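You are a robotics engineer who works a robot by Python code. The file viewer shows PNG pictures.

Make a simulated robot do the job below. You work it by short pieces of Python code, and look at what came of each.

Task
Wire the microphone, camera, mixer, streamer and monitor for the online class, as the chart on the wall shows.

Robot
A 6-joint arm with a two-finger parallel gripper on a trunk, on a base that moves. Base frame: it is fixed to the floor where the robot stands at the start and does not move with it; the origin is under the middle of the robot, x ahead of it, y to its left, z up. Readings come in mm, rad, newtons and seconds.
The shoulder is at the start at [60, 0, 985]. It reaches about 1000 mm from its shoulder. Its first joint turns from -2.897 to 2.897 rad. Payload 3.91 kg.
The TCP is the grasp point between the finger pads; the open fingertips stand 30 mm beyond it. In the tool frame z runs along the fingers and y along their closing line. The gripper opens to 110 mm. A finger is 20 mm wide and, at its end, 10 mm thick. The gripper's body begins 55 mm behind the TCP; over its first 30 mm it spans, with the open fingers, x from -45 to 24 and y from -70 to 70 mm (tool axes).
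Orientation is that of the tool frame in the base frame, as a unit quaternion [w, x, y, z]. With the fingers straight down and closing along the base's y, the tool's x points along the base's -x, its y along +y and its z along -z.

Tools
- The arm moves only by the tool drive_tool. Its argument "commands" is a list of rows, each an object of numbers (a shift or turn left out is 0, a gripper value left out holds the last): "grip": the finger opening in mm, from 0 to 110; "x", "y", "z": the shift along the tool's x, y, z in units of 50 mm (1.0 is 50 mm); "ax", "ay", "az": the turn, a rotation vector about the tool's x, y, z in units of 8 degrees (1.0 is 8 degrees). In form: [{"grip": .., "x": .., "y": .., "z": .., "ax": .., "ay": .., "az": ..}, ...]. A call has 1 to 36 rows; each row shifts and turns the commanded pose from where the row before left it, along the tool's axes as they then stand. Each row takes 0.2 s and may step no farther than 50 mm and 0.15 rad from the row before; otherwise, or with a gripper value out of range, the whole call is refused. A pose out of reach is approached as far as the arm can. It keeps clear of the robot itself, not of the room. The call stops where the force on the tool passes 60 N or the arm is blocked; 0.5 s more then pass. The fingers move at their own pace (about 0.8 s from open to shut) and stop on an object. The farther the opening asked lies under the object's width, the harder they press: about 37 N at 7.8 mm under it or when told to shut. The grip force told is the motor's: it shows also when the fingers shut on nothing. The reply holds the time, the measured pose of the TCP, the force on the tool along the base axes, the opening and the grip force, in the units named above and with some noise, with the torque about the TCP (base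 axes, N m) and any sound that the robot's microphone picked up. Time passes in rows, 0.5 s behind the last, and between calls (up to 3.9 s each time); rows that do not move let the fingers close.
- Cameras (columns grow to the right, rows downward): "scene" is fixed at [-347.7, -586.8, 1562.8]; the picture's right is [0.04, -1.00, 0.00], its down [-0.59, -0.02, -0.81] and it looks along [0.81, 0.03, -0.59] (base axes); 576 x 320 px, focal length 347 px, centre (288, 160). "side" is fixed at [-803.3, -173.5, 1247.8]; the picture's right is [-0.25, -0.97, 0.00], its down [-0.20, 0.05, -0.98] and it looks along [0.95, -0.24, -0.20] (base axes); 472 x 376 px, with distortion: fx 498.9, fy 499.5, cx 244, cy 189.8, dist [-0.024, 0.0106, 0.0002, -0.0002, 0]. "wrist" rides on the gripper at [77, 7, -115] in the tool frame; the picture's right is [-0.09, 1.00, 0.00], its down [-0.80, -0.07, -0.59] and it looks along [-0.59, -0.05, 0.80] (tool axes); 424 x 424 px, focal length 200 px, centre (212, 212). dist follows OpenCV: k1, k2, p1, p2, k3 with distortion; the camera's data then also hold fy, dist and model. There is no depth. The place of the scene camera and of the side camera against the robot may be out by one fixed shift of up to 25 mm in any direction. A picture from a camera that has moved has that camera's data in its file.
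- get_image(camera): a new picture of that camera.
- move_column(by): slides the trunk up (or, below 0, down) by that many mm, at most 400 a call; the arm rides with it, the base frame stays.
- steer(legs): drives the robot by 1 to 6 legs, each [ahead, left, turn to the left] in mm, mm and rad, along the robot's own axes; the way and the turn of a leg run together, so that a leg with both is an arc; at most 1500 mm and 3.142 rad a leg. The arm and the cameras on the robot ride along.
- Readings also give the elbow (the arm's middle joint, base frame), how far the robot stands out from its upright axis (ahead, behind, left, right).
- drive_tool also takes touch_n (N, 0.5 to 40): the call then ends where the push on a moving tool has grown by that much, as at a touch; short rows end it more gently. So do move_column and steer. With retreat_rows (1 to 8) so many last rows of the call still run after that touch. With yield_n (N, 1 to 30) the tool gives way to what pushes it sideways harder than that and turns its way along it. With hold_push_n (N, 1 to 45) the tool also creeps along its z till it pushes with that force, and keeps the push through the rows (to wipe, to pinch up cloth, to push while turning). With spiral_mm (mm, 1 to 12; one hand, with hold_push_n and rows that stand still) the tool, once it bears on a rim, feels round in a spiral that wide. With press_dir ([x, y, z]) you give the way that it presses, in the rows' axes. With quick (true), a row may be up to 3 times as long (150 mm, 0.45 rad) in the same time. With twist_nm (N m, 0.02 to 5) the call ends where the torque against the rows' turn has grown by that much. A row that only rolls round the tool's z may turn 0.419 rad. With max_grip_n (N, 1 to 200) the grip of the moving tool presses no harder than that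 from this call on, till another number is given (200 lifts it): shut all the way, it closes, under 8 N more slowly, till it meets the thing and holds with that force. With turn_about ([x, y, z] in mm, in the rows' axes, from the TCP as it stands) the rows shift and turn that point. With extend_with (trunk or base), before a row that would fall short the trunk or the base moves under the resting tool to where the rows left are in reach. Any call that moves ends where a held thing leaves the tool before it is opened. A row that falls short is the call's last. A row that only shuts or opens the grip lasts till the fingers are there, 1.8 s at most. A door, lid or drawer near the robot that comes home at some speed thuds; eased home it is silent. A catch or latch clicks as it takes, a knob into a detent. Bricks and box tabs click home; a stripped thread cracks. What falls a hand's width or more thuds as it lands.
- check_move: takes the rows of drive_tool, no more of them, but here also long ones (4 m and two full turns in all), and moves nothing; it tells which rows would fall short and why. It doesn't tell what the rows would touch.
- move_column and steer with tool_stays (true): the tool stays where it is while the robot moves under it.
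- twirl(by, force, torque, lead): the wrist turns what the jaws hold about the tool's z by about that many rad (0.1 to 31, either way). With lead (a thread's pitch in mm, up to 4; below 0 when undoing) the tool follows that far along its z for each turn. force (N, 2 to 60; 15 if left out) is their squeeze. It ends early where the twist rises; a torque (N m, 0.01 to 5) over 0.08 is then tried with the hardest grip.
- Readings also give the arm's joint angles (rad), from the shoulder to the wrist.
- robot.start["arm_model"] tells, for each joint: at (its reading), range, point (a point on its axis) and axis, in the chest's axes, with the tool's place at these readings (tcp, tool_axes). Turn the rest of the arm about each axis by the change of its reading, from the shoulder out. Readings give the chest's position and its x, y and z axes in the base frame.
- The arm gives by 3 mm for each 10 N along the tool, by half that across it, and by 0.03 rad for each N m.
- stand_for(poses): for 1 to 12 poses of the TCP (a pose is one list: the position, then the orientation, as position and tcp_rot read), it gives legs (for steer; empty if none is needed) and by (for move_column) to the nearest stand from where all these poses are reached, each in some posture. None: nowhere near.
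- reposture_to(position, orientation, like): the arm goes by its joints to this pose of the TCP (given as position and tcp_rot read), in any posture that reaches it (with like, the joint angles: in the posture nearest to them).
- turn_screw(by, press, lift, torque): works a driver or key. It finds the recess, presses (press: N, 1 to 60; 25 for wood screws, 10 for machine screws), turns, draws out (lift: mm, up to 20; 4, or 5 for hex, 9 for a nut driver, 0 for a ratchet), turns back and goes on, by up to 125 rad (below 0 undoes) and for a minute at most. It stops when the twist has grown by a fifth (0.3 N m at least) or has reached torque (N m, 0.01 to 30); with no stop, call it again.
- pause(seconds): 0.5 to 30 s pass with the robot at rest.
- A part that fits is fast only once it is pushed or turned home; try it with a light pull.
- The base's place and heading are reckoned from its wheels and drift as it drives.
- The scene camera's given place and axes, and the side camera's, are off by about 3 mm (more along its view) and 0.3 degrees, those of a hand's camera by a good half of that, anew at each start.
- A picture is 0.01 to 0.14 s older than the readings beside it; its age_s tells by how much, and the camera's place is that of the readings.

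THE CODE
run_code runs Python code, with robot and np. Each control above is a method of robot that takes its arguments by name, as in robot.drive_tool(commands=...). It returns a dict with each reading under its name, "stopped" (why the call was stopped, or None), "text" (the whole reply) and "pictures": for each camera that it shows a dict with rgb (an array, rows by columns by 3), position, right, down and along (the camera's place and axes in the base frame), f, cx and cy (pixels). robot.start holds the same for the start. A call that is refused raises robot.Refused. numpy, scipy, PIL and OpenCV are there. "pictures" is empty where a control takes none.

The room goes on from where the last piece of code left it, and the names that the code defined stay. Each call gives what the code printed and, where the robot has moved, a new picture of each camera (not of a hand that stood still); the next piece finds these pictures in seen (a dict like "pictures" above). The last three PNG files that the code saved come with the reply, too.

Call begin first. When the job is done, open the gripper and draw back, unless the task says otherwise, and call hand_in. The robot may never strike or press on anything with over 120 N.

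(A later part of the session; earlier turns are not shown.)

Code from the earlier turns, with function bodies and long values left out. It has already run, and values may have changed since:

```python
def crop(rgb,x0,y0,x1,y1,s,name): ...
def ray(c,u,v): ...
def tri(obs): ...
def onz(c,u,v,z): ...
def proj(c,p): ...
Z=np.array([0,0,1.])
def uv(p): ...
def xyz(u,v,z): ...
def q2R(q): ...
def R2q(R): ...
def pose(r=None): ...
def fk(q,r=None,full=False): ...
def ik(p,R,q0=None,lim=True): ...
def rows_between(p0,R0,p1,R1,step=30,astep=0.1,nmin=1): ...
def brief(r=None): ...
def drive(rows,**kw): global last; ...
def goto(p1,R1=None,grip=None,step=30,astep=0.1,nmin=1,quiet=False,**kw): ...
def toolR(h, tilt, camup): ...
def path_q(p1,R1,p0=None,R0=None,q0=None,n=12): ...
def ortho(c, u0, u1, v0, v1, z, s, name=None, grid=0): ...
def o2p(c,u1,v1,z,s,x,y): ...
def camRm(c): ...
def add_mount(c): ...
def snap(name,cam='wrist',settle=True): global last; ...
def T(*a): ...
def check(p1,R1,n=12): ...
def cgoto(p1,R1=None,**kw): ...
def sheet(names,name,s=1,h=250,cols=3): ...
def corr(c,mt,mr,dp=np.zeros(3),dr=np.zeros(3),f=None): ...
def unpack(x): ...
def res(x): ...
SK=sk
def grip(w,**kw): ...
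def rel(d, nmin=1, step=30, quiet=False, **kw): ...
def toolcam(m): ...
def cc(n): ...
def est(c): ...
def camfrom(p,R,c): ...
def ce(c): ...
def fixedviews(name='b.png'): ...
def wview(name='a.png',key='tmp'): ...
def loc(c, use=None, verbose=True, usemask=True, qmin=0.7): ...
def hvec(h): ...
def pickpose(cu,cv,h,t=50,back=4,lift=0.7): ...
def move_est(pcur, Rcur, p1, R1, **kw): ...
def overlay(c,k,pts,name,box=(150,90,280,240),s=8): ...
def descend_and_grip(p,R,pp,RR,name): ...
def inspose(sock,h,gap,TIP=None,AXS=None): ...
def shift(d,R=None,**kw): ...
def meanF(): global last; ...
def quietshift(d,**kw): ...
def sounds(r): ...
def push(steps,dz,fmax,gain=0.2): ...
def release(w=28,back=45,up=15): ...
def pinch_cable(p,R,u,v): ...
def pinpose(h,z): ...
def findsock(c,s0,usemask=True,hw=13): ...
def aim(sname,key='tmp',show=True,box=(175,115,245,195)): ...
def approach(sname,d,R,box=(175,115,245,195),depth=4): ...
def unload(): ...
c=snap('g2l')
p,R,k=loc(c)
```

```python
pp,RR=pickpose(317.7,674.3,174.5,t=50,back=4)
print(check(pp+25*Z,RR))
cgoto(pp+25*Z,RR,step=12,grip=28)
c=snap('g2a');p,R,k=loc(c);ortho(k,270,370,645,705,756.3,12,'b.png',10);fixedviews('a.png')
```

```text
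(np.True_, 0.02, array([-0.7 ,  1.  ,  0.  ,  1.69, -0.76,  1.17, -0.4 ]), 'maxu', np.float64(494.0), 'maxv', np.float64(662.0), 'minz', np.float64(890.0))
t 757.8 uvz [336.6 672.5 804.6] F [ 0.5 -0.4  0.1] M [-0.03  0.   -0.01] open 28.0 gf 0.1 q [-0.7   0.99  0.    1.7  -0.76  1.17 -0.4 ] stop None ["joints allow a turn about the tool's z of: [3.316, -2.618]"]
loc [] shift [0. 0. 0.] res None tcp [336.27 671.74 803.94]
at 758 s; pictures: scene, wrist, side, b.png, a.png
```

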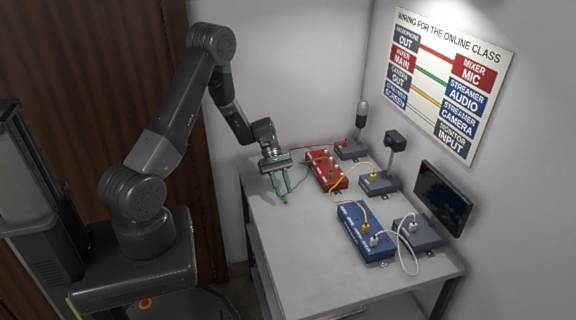

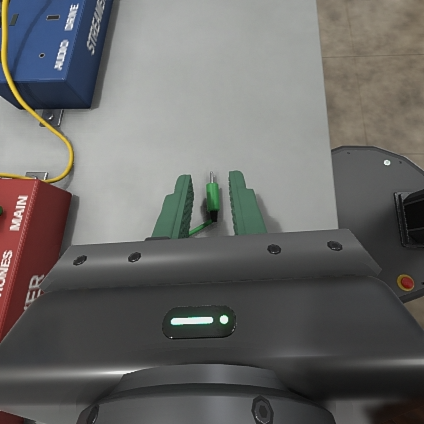

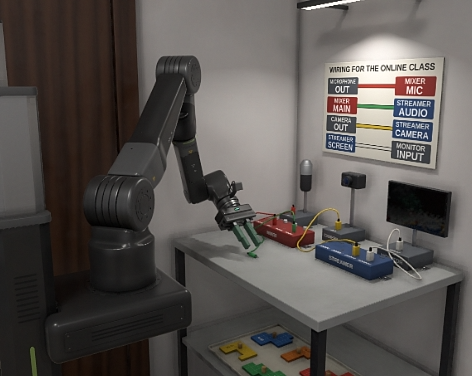

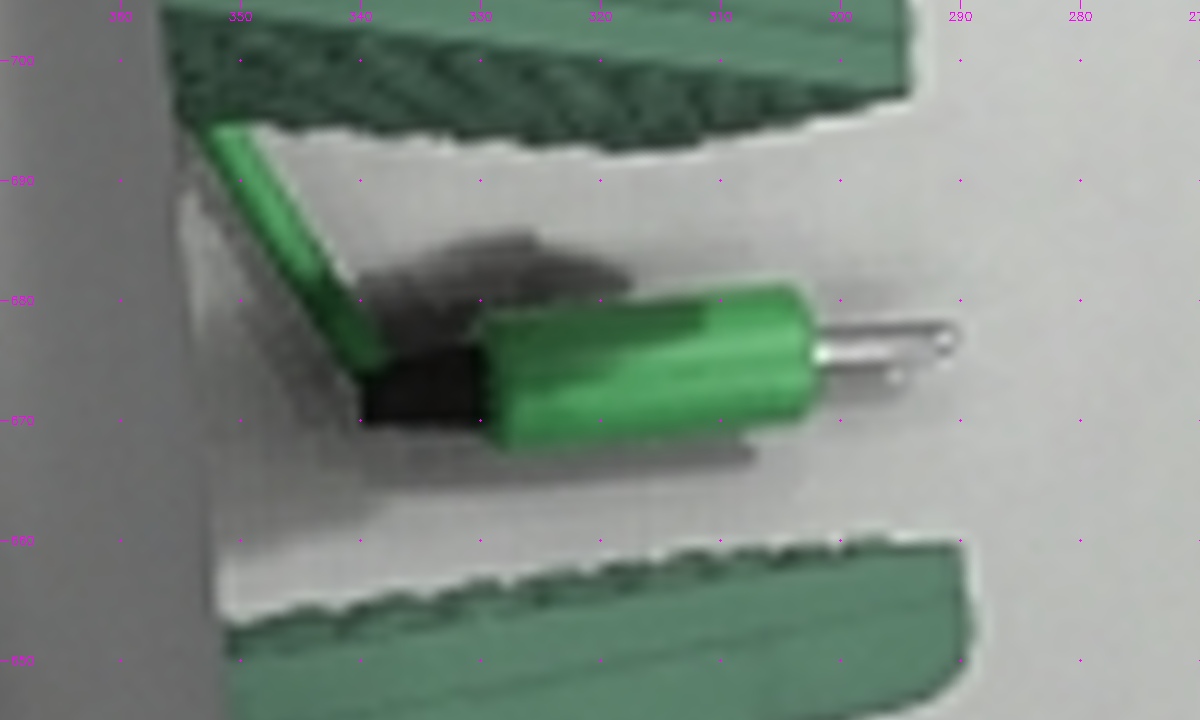

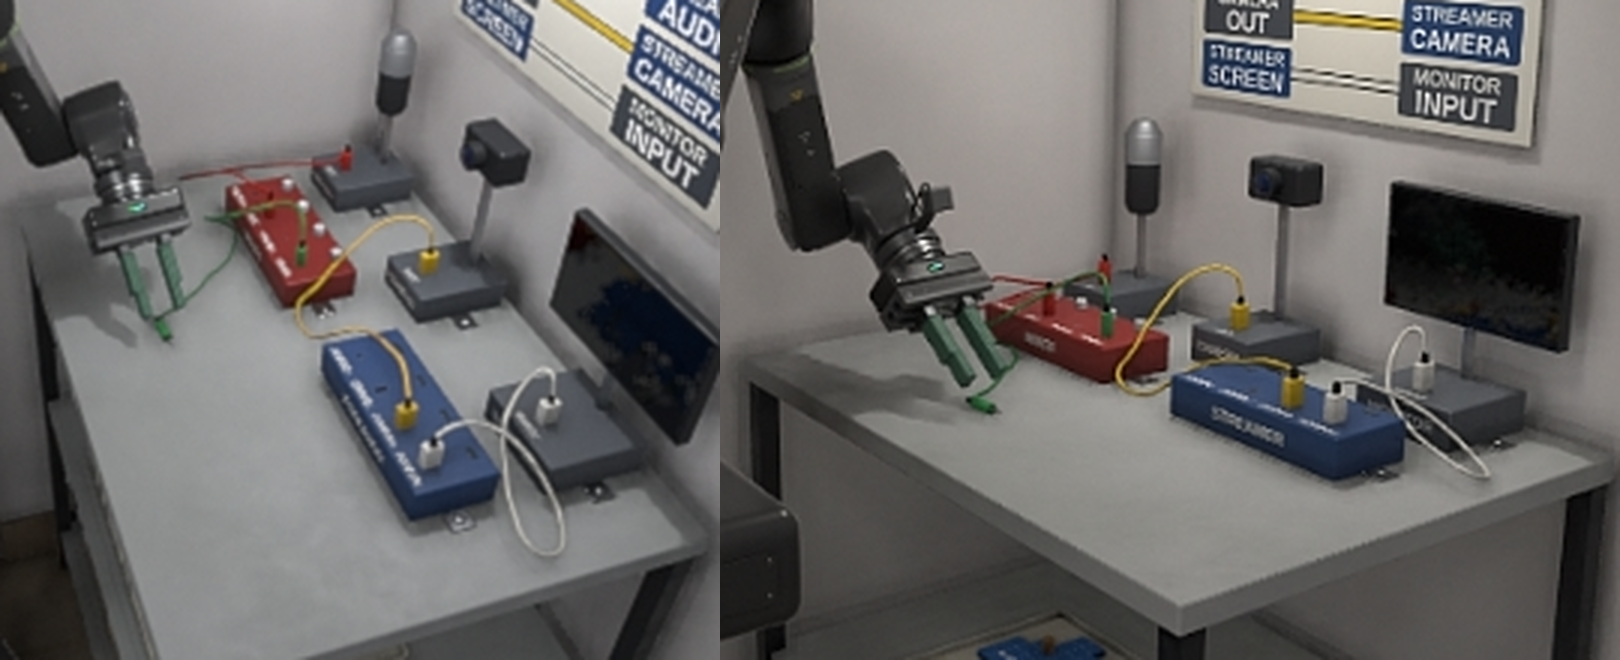

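```python
pp,RR=pickpose(316.0,674.4,174.2,t=50,back=4); c,p,R,k=descend_and_grip(p,R,pp,RR,'g2'); ortho(k,270,370,645,705,756.3,12,'b.png',10)
```

```text
t 759.3 uvz [338.  673.5 781.4] F [ 0.7 -1.  -0.8] M [-0.03 -0.02  0.  ] open 28.0 gf 0.1 q [-0.7   1.04  0.    1.69 -0.78  1.15 -0.38] stop None ["joints allow a turn about the tool's z of: [3.316, -2.618]"]
t 762.1 uvz [337.  673.9 777.6] F [-0.3 -0.1 -0.1] M [ 0.    0.   -0.01] open 28.0 gf 0.1 q [-0.7   1.05  0.    1.68 -0.78  1.14 -0.37] stop stopped in row 12: the force on the tool changed by as much as was asked; the commanded pose now lies on the row's line, as far along as the tool got ["joints allow a turn about the tool's z of: [3.316, -2.618]", "stopped in row 12: the force on the tool changed by as much as was asked; the commanded pose now lies on the row's line, as far along as the tool got"]
loc ['AUDIO'] shift [-1.05 -1.05 -0.36] res 0.02 tcp [335.31 672.95 776.87]
loc ['AUDIO'] shift [-1.05 -1.05 -0.36] res 0.02 tcp [335.55 672.51 777.17]
t 764.2 uvz [336.6 674.  777.3] F [ 0.9 -0.3 -0.4] M [-0.02  0.02 -0.01] open 10.2 gf 36.8 q [-0.7   1.05  0.    1.68 -0.78  1.14 -0.37] stop None ['mean force: [-0.27, 0.03, 0.24]', "joints allow a turn about the tool's z of: [3.316, -2.618]"]
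loc ['AUDIO'] shift [-1.49 -0.79  0.11] res 0.01 tcp [334.73 673.24 777.35]
at 765 s; pictures: scene, wrist, side, b.png
```

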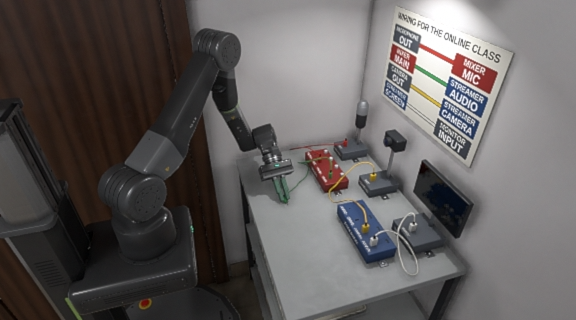

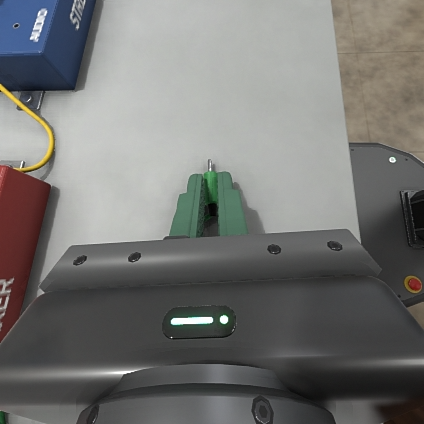

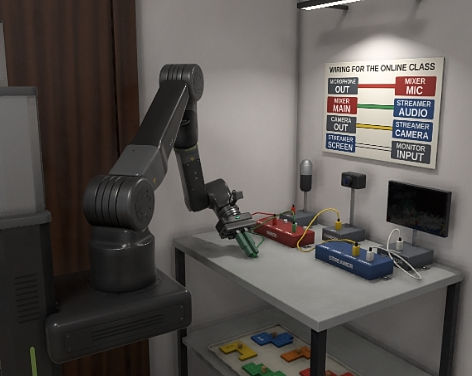

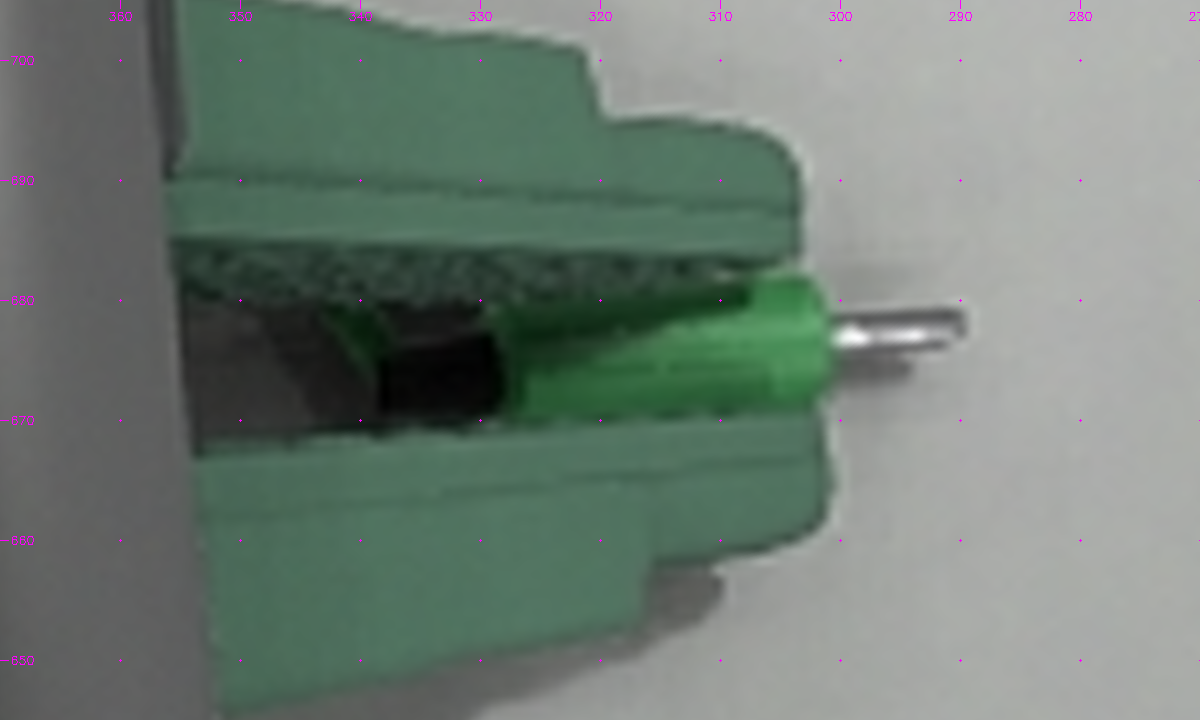

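```python
TIP=R.T@(xyz(289.6,677.9,756.3)-p); AXS=R.T@hvec(174.2);print(TIP,AXS)
rel((0,0,70),step=15)
cgoto(xyz(280,700,900),toolR(225,0,True),step=20)
for h in (55,65,75,85,95,105,115,125):
    pi_,Ri=inspose(SK['AUDIO'],h,25)
    print(h,uv(pi_).round(1),check(pi_+xyz(0,-50,35),Ri)[:3],check(pi_-38*Z,Ri)[:3])
fixedviews('a.png')
```

```text
[13.031 -0.047 48.289] [0.643 0.001 0.766]
t 766.1 uvz [336.5 671.7 847.7] F [-0.2  0.7 -0.3] M [-0.02 -0.02  0.  ] open 10.2 gf 37.2 q [-0.7   0.9   0.    1.7  -0.74  1.24 -0.47] stop None ["joints allow a turn about the tool's z of: [3.491, -2.443]"]
t 769.2 uvz [281.6 700.8 901.7] F [ 0.1 -0.2 -1.2] M [-0.02 -0.02  0.  ] open 10.2 gf 36.9 q [-0.29  0.59  0.    1.66 -0.    0.9  -0.5 ] stop None ["joints allow a turn about the tool's z of: [3.491, -2.443]"]
55 [171.3 830.9 860.7] (np.True_, 0.12, array([ 0.19,  0.64,  0.  ,  1.6 ,  0.97,  0.6 , -1.55])) (np.True_, 0.13, array([ 0.18,  0.86,  0.  ,  1.46,  1.07,  0.55, -1.66]))
65 [174.5 829.1 860.7] (np.True_, 0.15, array([ 0.14,  0.62,  0.  ,  1.66,  0.98,  0.44, -1.4 ])) (np.True_, 0.17, array([ 0.15,  0.84,  0.  ,  1.51,  1.13,  0.41, -1.57]))
75 [178.  827.9 860.7] (np.True_, 0.19, array([ 0.08,  0.6 ,  0.  ,  1.7 ,  0.92,  0.28, -1.17])) (np.True_, 0.24, array([ 0.1 ,  0.82,  0.  ,  1.55,  1.16,  0.26, -1.43]))
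85 [181.6 827.2 860.7] (np.True_, 0.19, array([-0.03,  0.59,  0.  ,  1.78,  0.53,  0.08, -0.57])) (np.True_, 0.39, array([ 0.02,  0.81,  0.  ,  1.59,  1.03,  0.09, -1.12]))
95 [185.3 827.3 860.7] (np.True_, 0.73, array([-0.06,  0.61,  0.  ,  1.84,  0.28, -0.02, -0.17])) (np.True_, 2.32, array([ 0.15,  0.82,  0.  ,  1.65,  2.5 ,  0.05, -2.56]))
105 [188.9 827.9 860.7] (np.True_, 0.94, array([ 0.11,  0.62,  0.  ,  1.95, -2.52,  0.16,  2.64])) (np.True_, 1.39, array([ 0.11,  0.85,  0.  ,  1.79, -2.7 ,  0.21,  2.82]))
115 [192.3 829.2 860.7] (np.True_, 0.49, array([-0.02,  0.64,  0.  ,  1.98, -1.97,  0.31,  2.34])) (np.True_, 0.61, array([ 0.01,  0.86,  0.  ,  1.82, -2.2 ,  0.33,  2.56]))
125 [195.5 831.  860.7] (np.True_, 0.36, array([-0.13,  0.66,  0.  ,  1.94, -1.62,  0.44,  2.22])) (np.True_, 0.47, array([-0.09,  0.88,  0.  ,  1.8 , -1.82,  0.44,  2.41]))
at 769 s; pictures: scene, wrist, side, a.png
```

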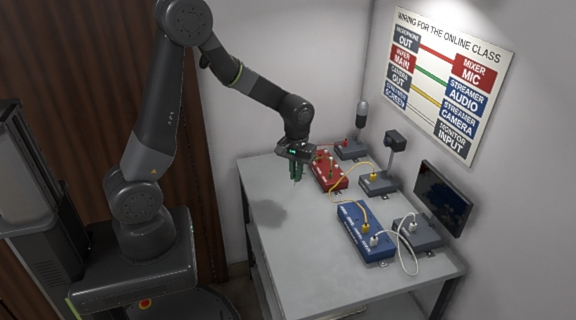

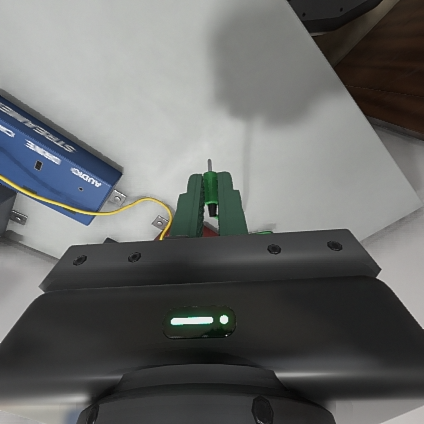

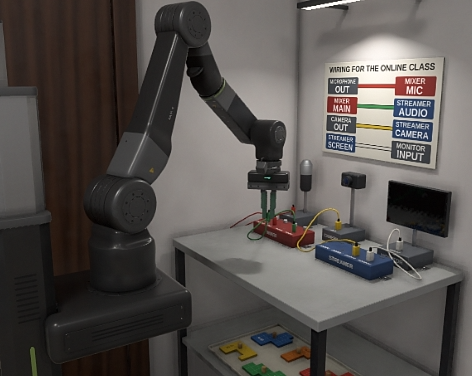

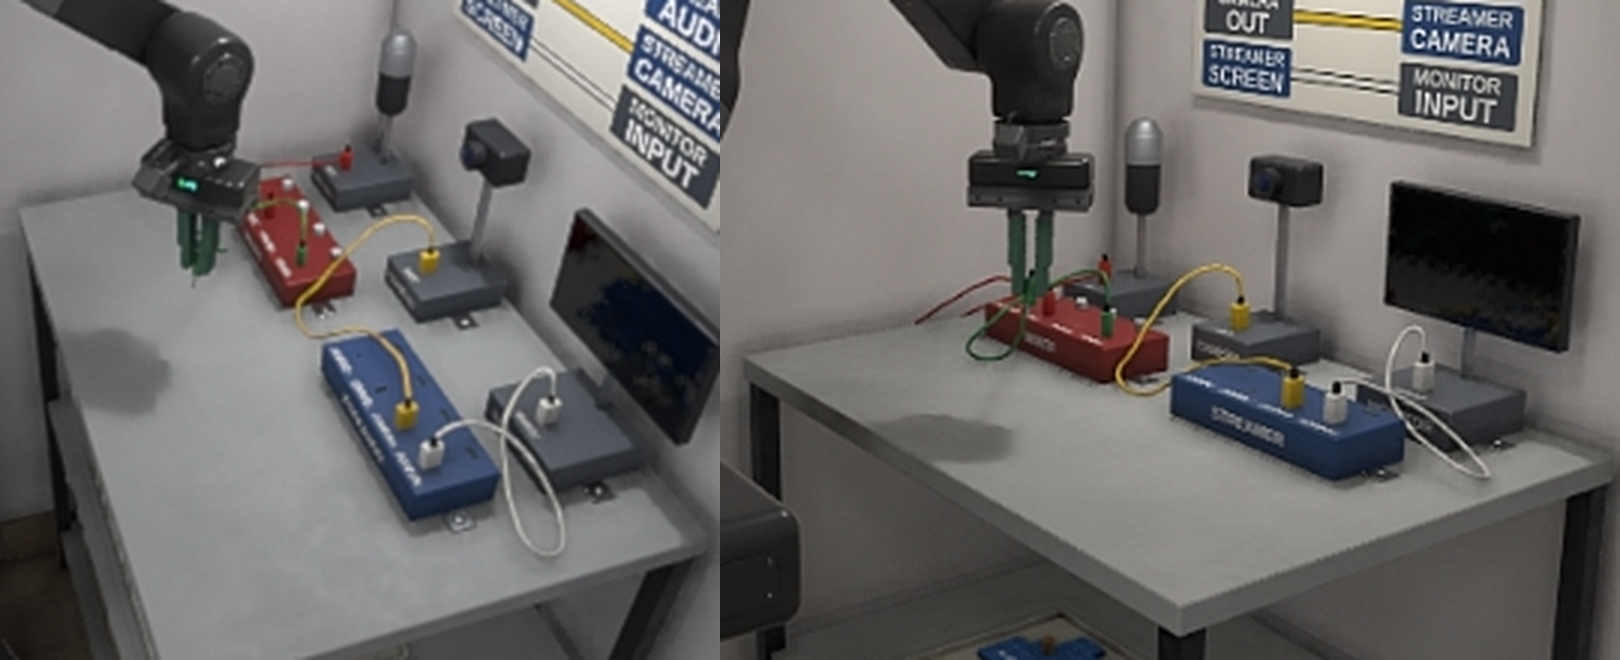

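```python
pi_,Ri=inspose(SK['AUDIO'],68,25)
cgoto(pi_+xyz(10,-50,35),Ri,step=15)
cgoto(pi_,Ri,step=10)
d,p,R=aim('AUDIO');fixedviews('a.png');wview('b.png','tmp')
```

```text
t 771.6 uvz [182.7 777.8 894.7] F [-0.1 -0.6 -0.2] M [ 0.03 -0.01  0.01] open 10.2 gf 36.8 q [ 0.11  0.61  0.    1.68  0.99  0.38 -1.34] stop None ["joints allow a turn about the tool's z of: [4.363, -1.571]"]
t 774.0 uvz [175.9 829.3 860.7] F [-0.4 -0.2 -0.5] M [-0.03  0.01  0.01] open 10.2 gf 36.4 q [ 0.11  0.75  0.    1.54  0.97  0.38 -1.33] stop None ["joints allow a turn about the tool's z of: [4.363, -1.571]"]
loc ['DRIVE', 'AUDIO', 'L0', 'L2'] shift [-0.81 -1.02  0.06] res 0.07 tcp [175.35 828.58 860.12]
sock seen [0.   0.08 0.  ] q 0.82 tip [182.98 848.03 814.68] d [  0.38   0.28 -24.37] axis [-0.004 -0.002 -1.   ] yaxis [ 0.928 -0.373 -0.003]
at 775 s; pictures: scene, wrist, side, c.png, a.png, b.png
```

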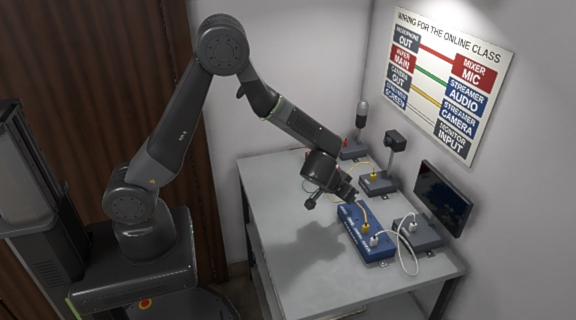

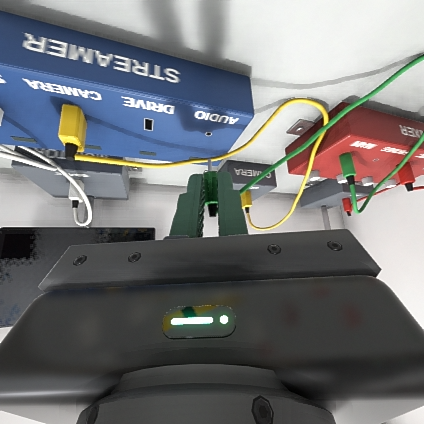

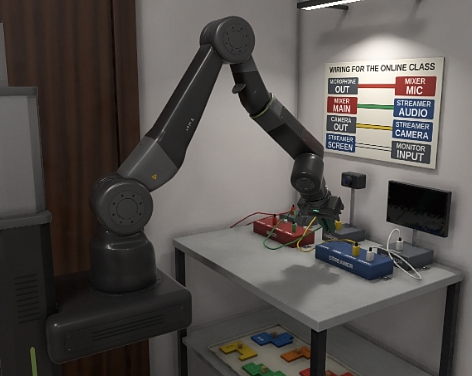

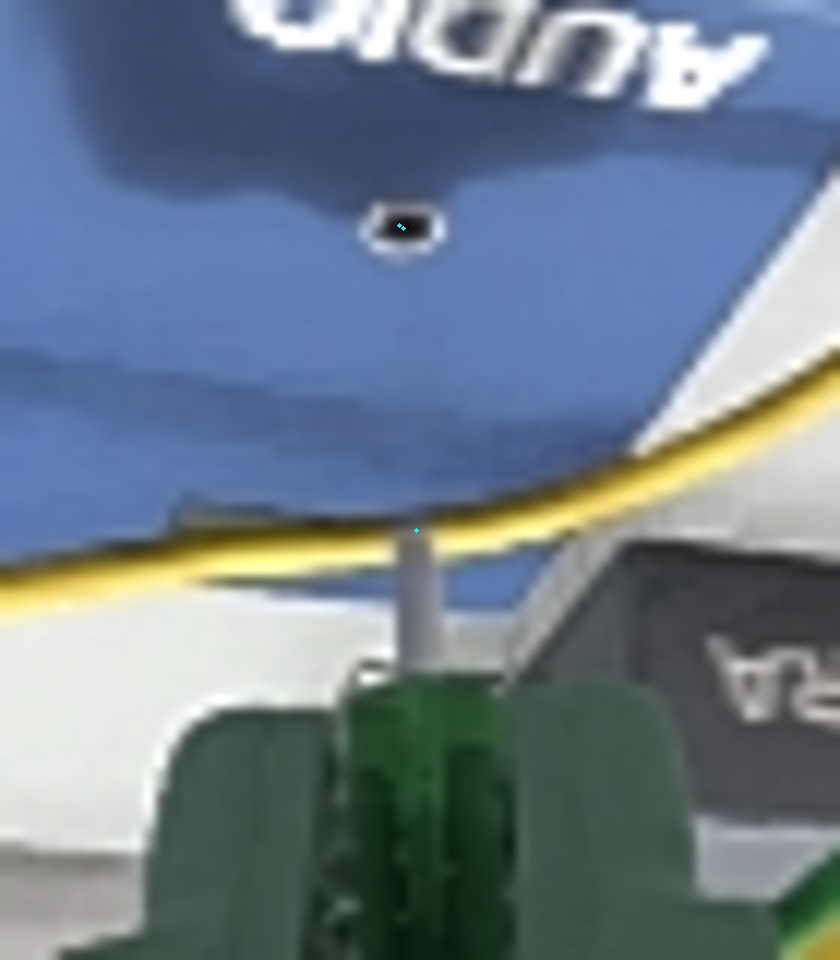

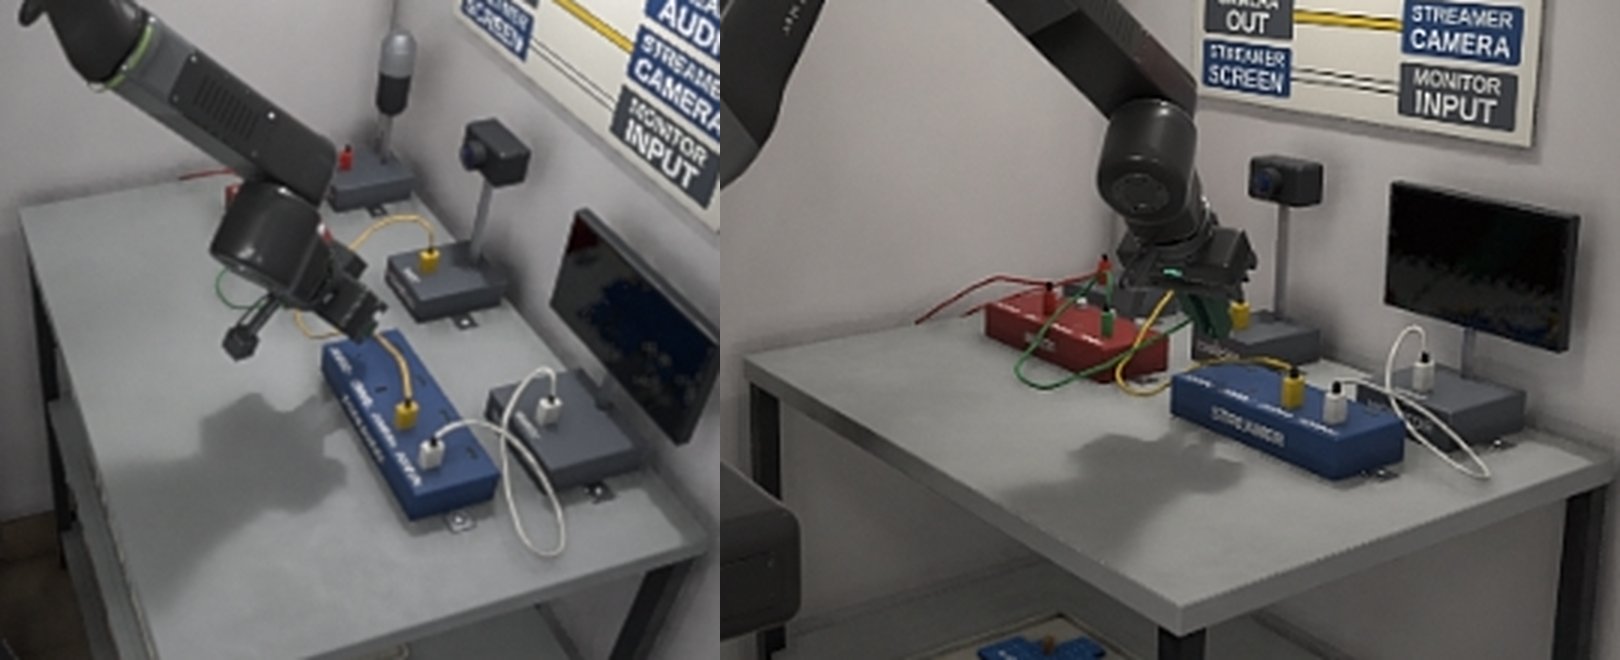

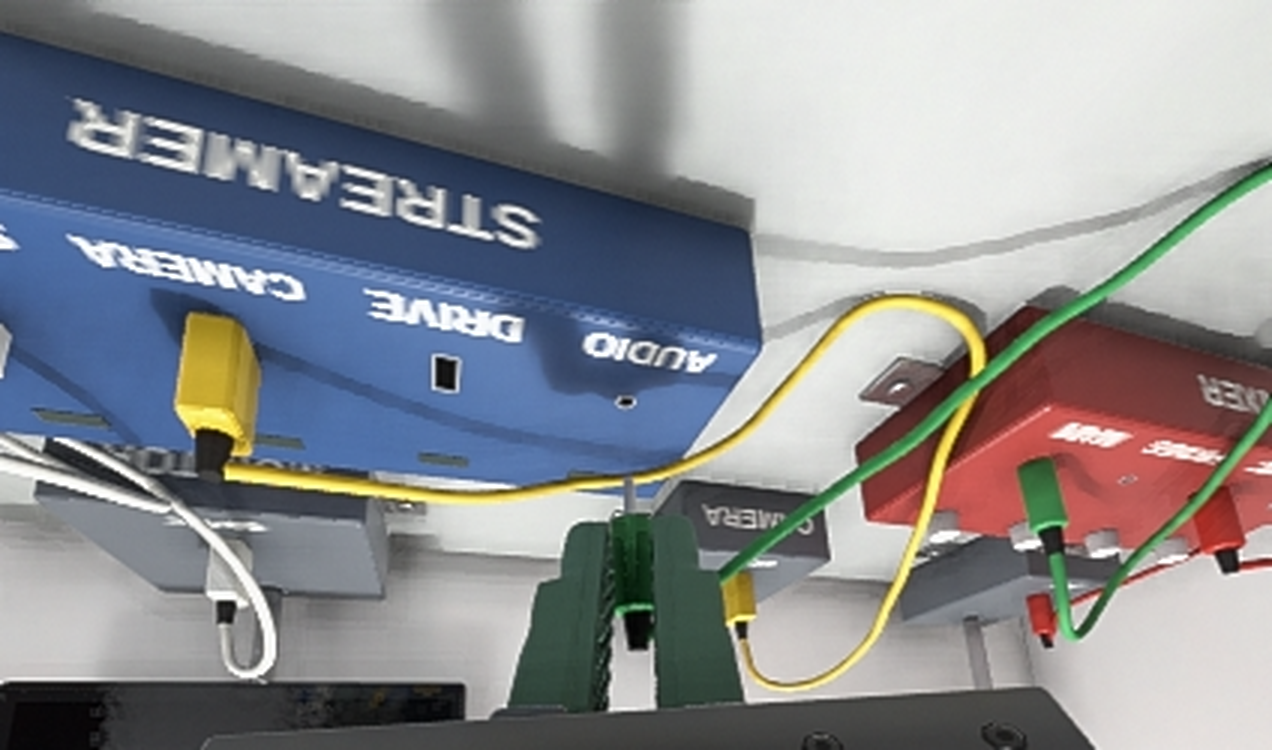

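```python
d,p,R=approach('AUDIO',d,R);wview('b.png','tmp')
```

```text
t 776.0 uvz [176.8 831.2 845.1] F [-0.  -0.5 -0.8] M [-0.03  0.01  0.01] open 10.2 gf 37.3 q [ 0.11  0.78  0.    1.53  1.03  0.36 -1.4 ] stop None ["joints allow a turn about the tool's z of: [4.363, -1.571]"]
loc ['DRIVE', 'L2'] shift [-0.33 -0.74 -0.43] res 0.08 tcp [175.55 829.55 845.72]
sock seen [0.08 0.08 0.  ] q 0.63 tip [183.18 849.02 800.29] d [ 0.17 -0.8  -9.98] axis [-0.003 -0.002 -1.   ] yaxis [ 0.928 -0.373 -0.003]
t 777.3 uvz [177.5 830.7 839.5] F [ 0.1 -0.2 -0.1] M [ 0.03  0.01 -0.02] open 10.2 gf 37.1 q [ 0.12  0.79  0.    1.53  1.06  0.36 -1.43] stop None ["joints allow a turn about the tool's z of: [4.363, -1.571]"]
loc ['DRIVE'] shift [-1.32 -0.45 -0.42] res 0.01 tcp [175.51 829.78 838.77]
sock seen [0.75 4.   0.  ] q 0.44 tip [183.19 849.26 793.35] d [ 0.17 -1.04 -3.05] axis [-0.002 -0.002 -1.   ] yaxis [ 0.928 -0.373 -0.002]
t 778.3 uvz [177.7 828.1 840.2] F [-0.1 -1.  -0.3] M [0.04 0.   0.02] open 10.2 gf 37.1 q [ 0.12  0.79  0.    1.54  1.06  0.36 -1.44] stop None ["joints allow a turn about the tool's z of: [4.363, -1.571]"]
t 780.5 uvz [178.2 827.9 835.7] F [0.8 1.6 3.6] M [-0.2   0.01  0.  ] open 10.2 gf 37.1 q [ 0.12  0.8   0.    1.54  1.1   0.36 -1.48] stop None ["joints allow a turn about the tool's z of: [4.363, -1.571]"]
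[-0.07   2.051  3.65 ]
loc ['DRIVE'] shift [-1.16 -0.46 -0.66] res 0.01 tcp [175.76 827.04 834.62]
sock seen [1.33 3.17 0.  ] q 0.69 tip [183.36 846.87 789.34] d [-0.    1.35  0.96] axis [-0.004  0.006 -1.   ] yaxis [ 0.928 -0.372 -0.006]
at 783 s; pictures: scene, wrist, side, c.png, b.png
```

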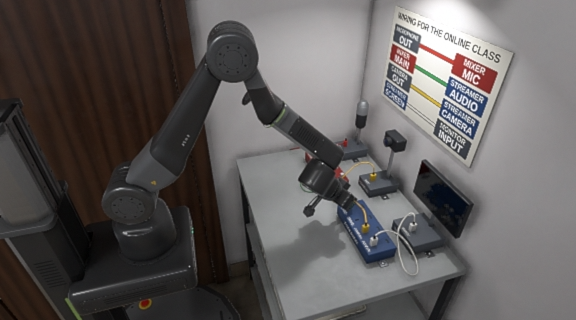

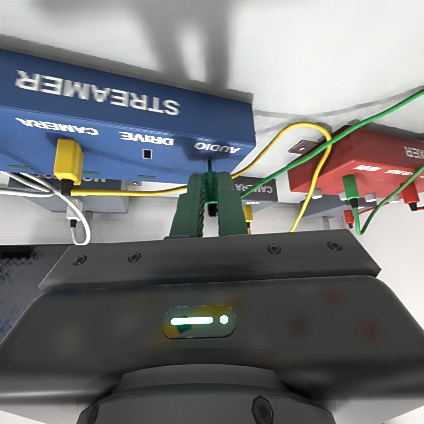

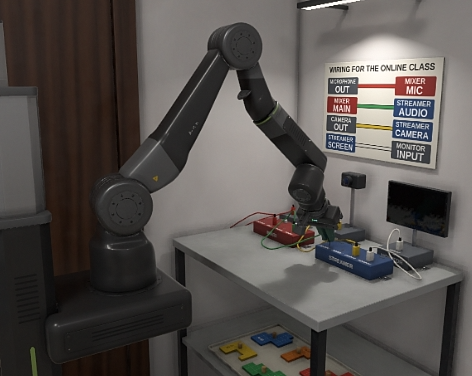

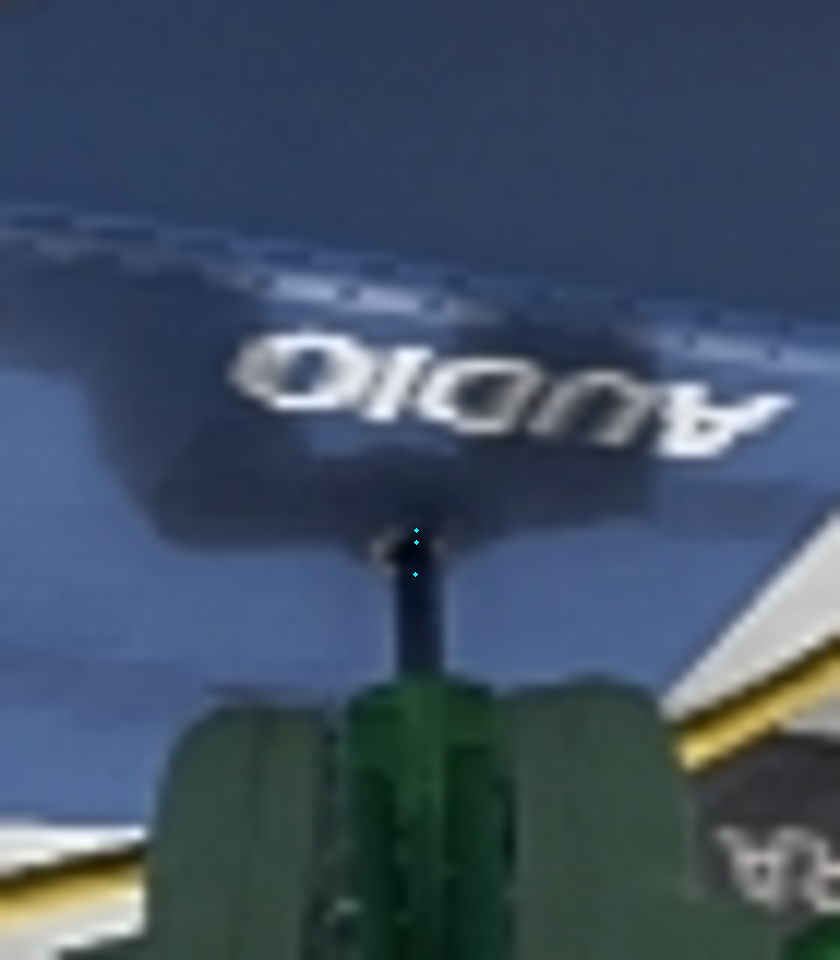

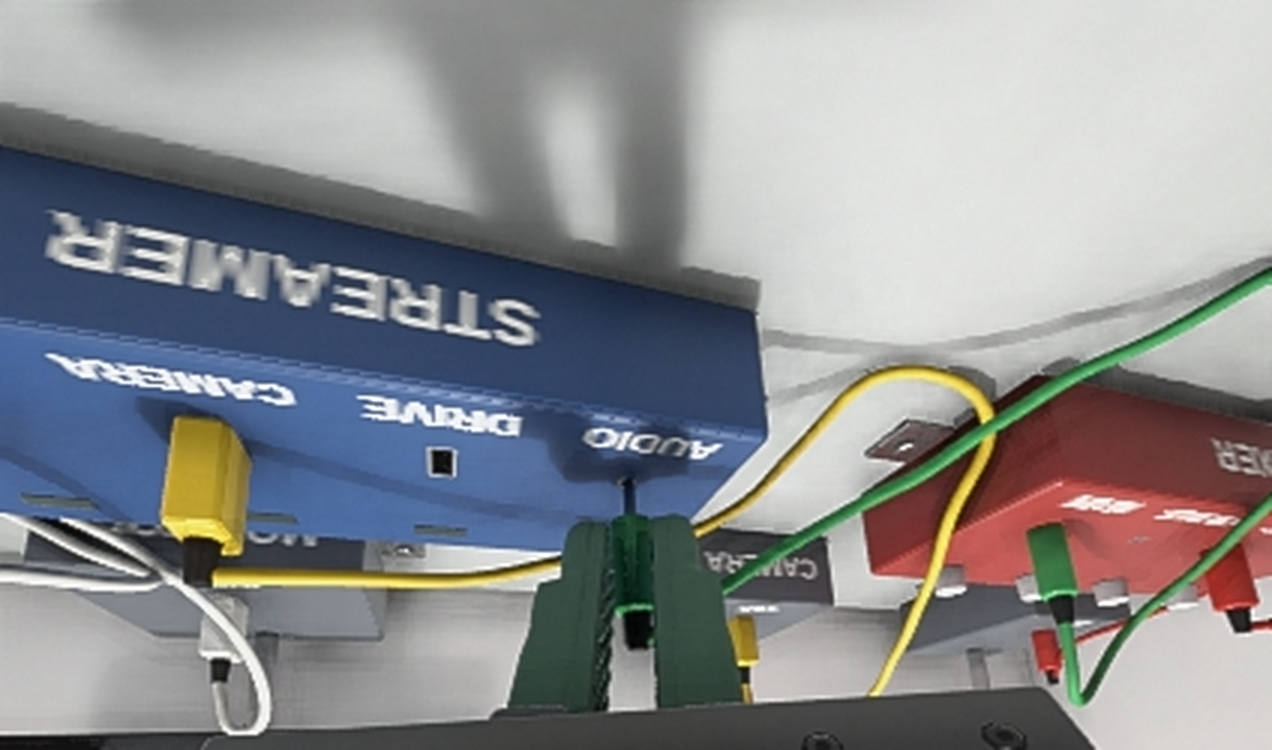

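```python
quietshift([0,1.3,0],nmin=2);print(meanF())
F=push(9,2,14);d,p,R=aim('AUDIO')
```

```text
[-1.058  2.876  1.31 ]
0 tip [184.9 849.1 786.6] F [-0.6  0.9  2.5] M [-0.1  -0.02  0.  ] [] None
1 tip [184.1 848.6 785.6] F [-0.3  0.9  2.4] M [-0.14 -0.   -0.02] [] None
2 tip [184.5 848.4 783.6] F [-2.1 -2.   3.8] M [ 0.03 -0.04 -0.06] [] None
3 tip [184.6 849.  783.4] F [0.1 0.4 4.8] M [-0.13  0.08  0.02] [] None
4 tip [185.2 849.1 782.4] F [0.1 0.  8. ] M [-0.17  0.07  0.02] [] None
5 tip [184.4 848.2 781. ] F [ 0.3 -0.3 10. ] M [-0.18  0.05  0.01] [] None
6 tip [184.6 849.1 777. ] F [0.4 0.1 7.8] M [-0.18  0.09 -0.01] ['heard: snap'] None
7 tip [184.9 848.7 776.5] F [0.3 0.  8.9] M [-0.16  0.09 -0.02] [] None
8 tip [185.  848.7 776.4] F [ 0.6 -0.6 12.8] M [-0.18  0.11  0.02] [] None
loc ['DRIVE'] shift [-0.74 -0.11 -0.1 ] res 0.01 tcp [175.52 828.12 821.47]
sock seen [0.5  1.67 0.  ] q 0.42 tip [183.36 848.11 776.3 ] d [-0.01  0.12 14.01] axis [ 0.002  0.009 -1.   ] yaxis [ 0.928 -0.372 -0.003]
at 802 s; pictures: scene, wrist, side, c.png
```

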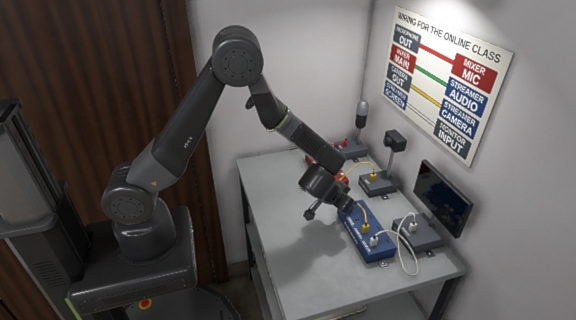

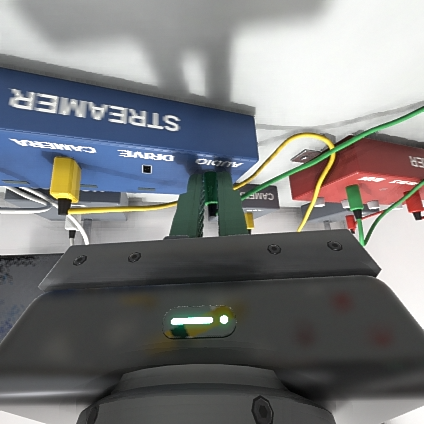

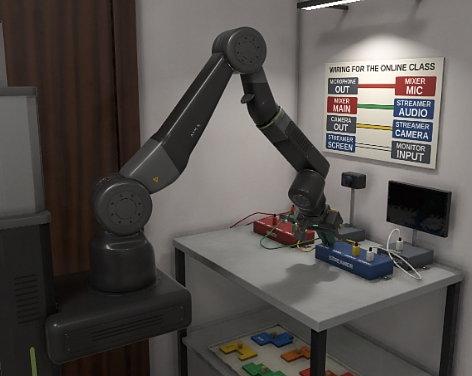

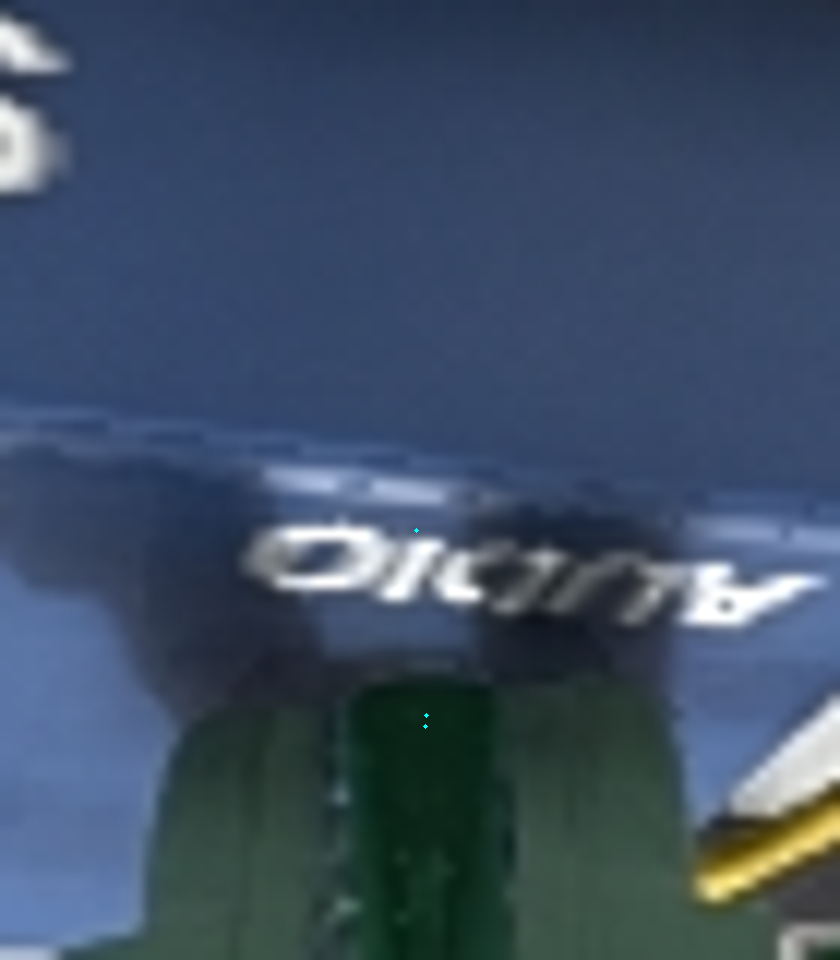

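```python
F=push(1,1.5,15)
release(w=26,back=55,up=10)
c=snap('ga');wview('b.png','ga');fixedviews('a.png')
```

```text
0 tip [184.9 848.8 776.4] F [ 0.5 -0.6 17.2] M [-0.26  0.18 -0.02] [] None
unloaded [-0.5  0.6  2. ]
t 813.9 uvz [164.8 795.6 872.6] F [-0.8  0.2  0.6] M [ 0.01  0.01 -0.01] open 26.2 gf 0.0 q [ 0.15  0.68  0.    1.62  1.02  0.39 -1.42] stop None ["joints allow a turn about the tool's z of: [4.363, -1.571]"]
at 815 s; pictures: scene, wrist, side, b.png, a.png
```

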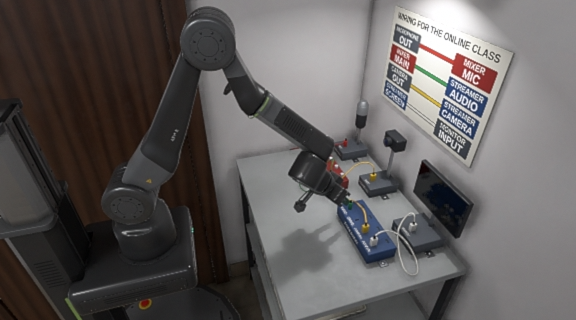

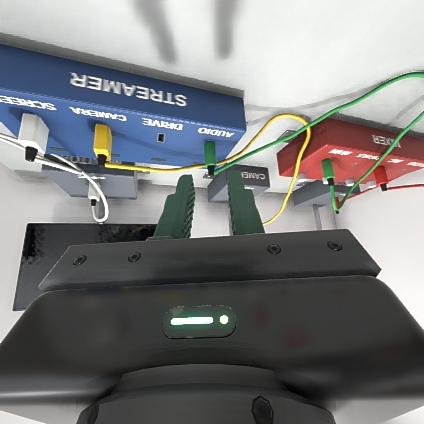

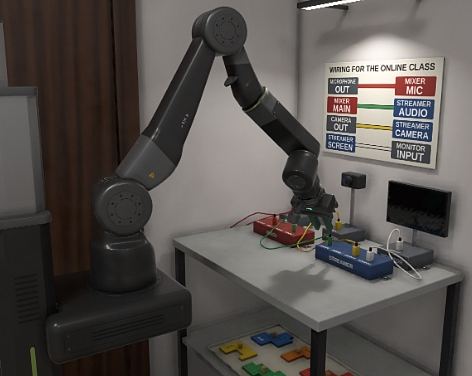

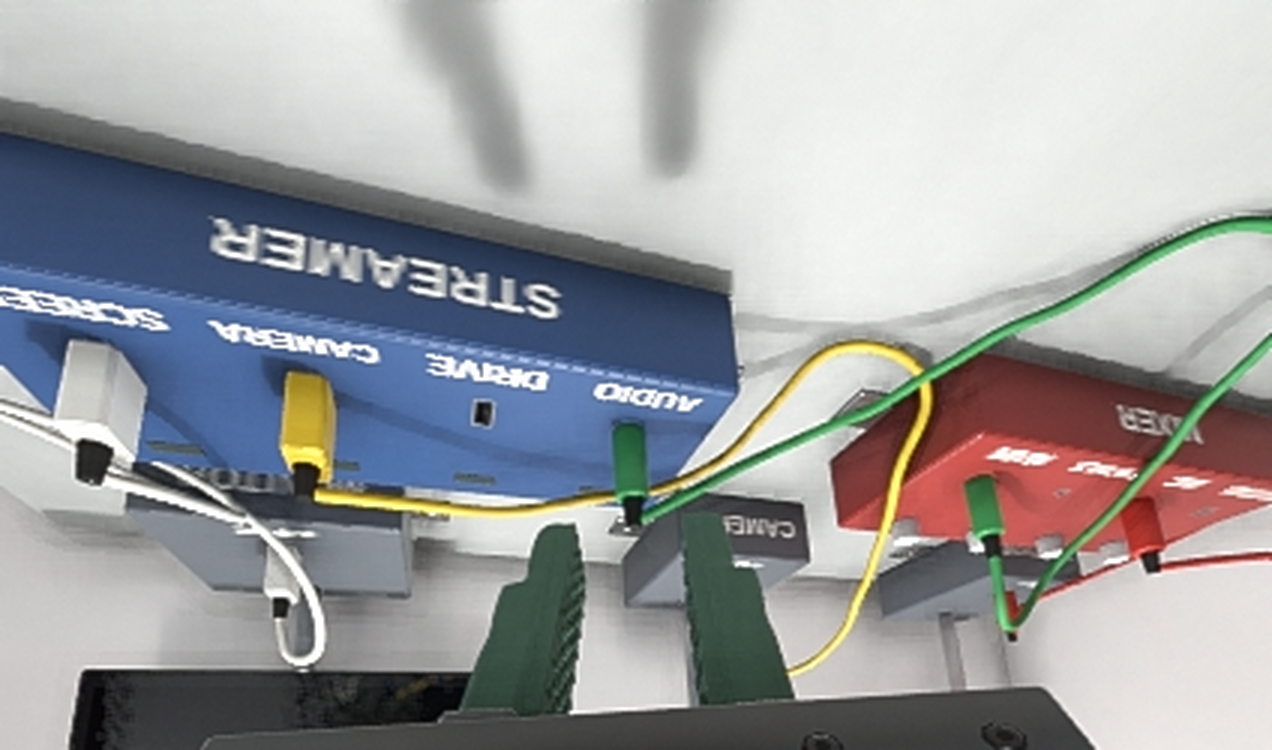

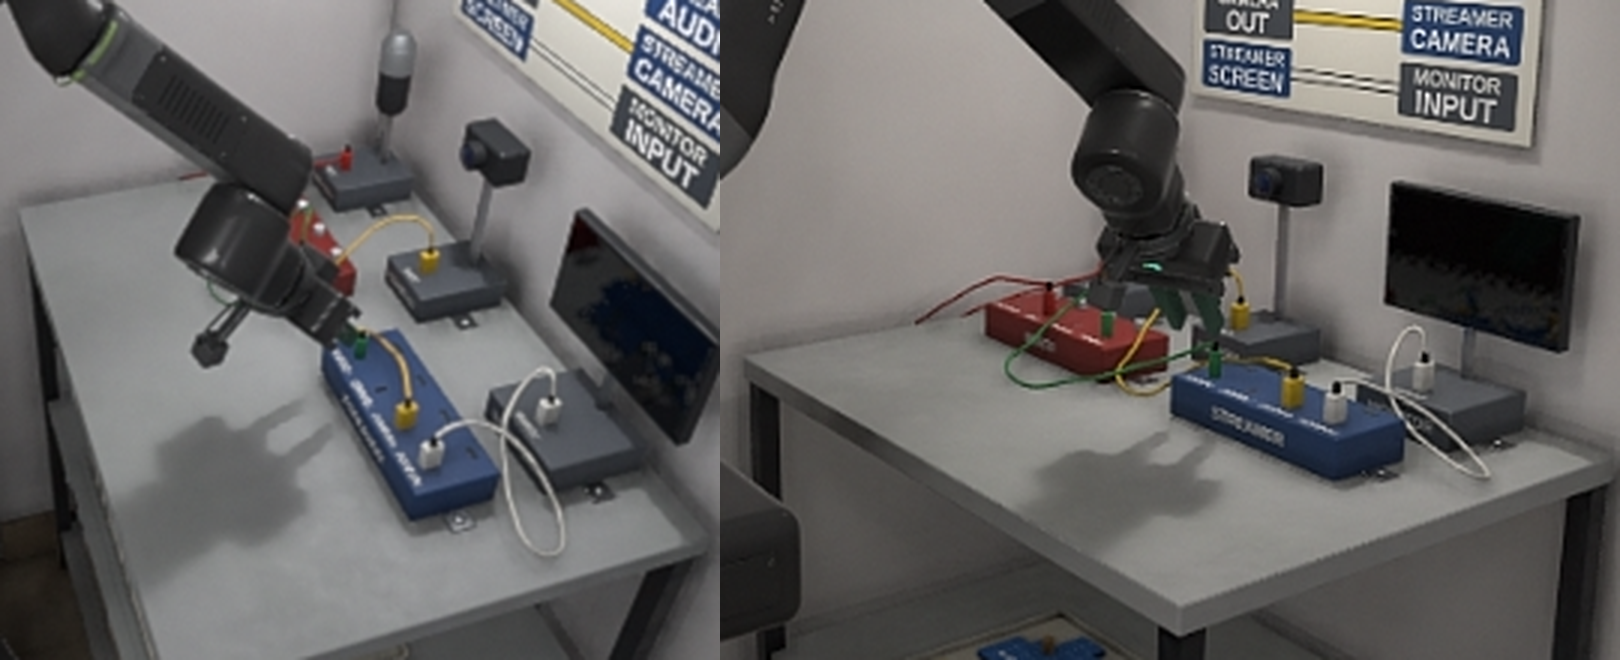

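```python
p,R=pose()
cgoto(p+xyz(0,-60,60),R,step=15)
cgoto(xyz(260,760,960),toolR(62,35,False),step=15,grip=70)
c=snap('f1')
from PIL import Image
im=Image.fromarray(np.asarray(robot.get_image(camera='wrist')['pictures']['wrist']['rgb']).astype(np.uint8)).crop((0,0,424,250)).rotate(180).resize((1696,1000),Image.LANCZOS);im.save('b.png')
fixedviews('a.png')
im=Image.fromarray(np.asarray(robot.get_image(camera='side')['pictures']['side']['rgb']).astype(np.uint8)).crop((315,50,455,180)).resize((980,910),Image.LANCZOS);im.save('c.png')
```

```text
t 816.5 uvz [164.7 735.8 931.9] F [ 0.5 -0.3 -0.2] M [0.02 0.01 0.03] open 26.2 gf 0.1 q [ 0.16  0.47  0.    1.76  0.9   0.44 -1.29] stop None ["joints allow a turn about the tool's z of: [4.189, -1.745]"]
t 818.5 uvz [259.8 760.4 959.8] F [ 0.5 -0.2  0.6] M [0.   0.03 0.02] open 69.3 gf 0.0 q [-0.12  0.45  0.    1.7   0.48  0.46 -0.75] stop None ["joints allow a turn about the tool's z of: [3.665, -2.269]"]
at 819 s; pictures: scene, wrist, side, b.png, a.png, c.png
```

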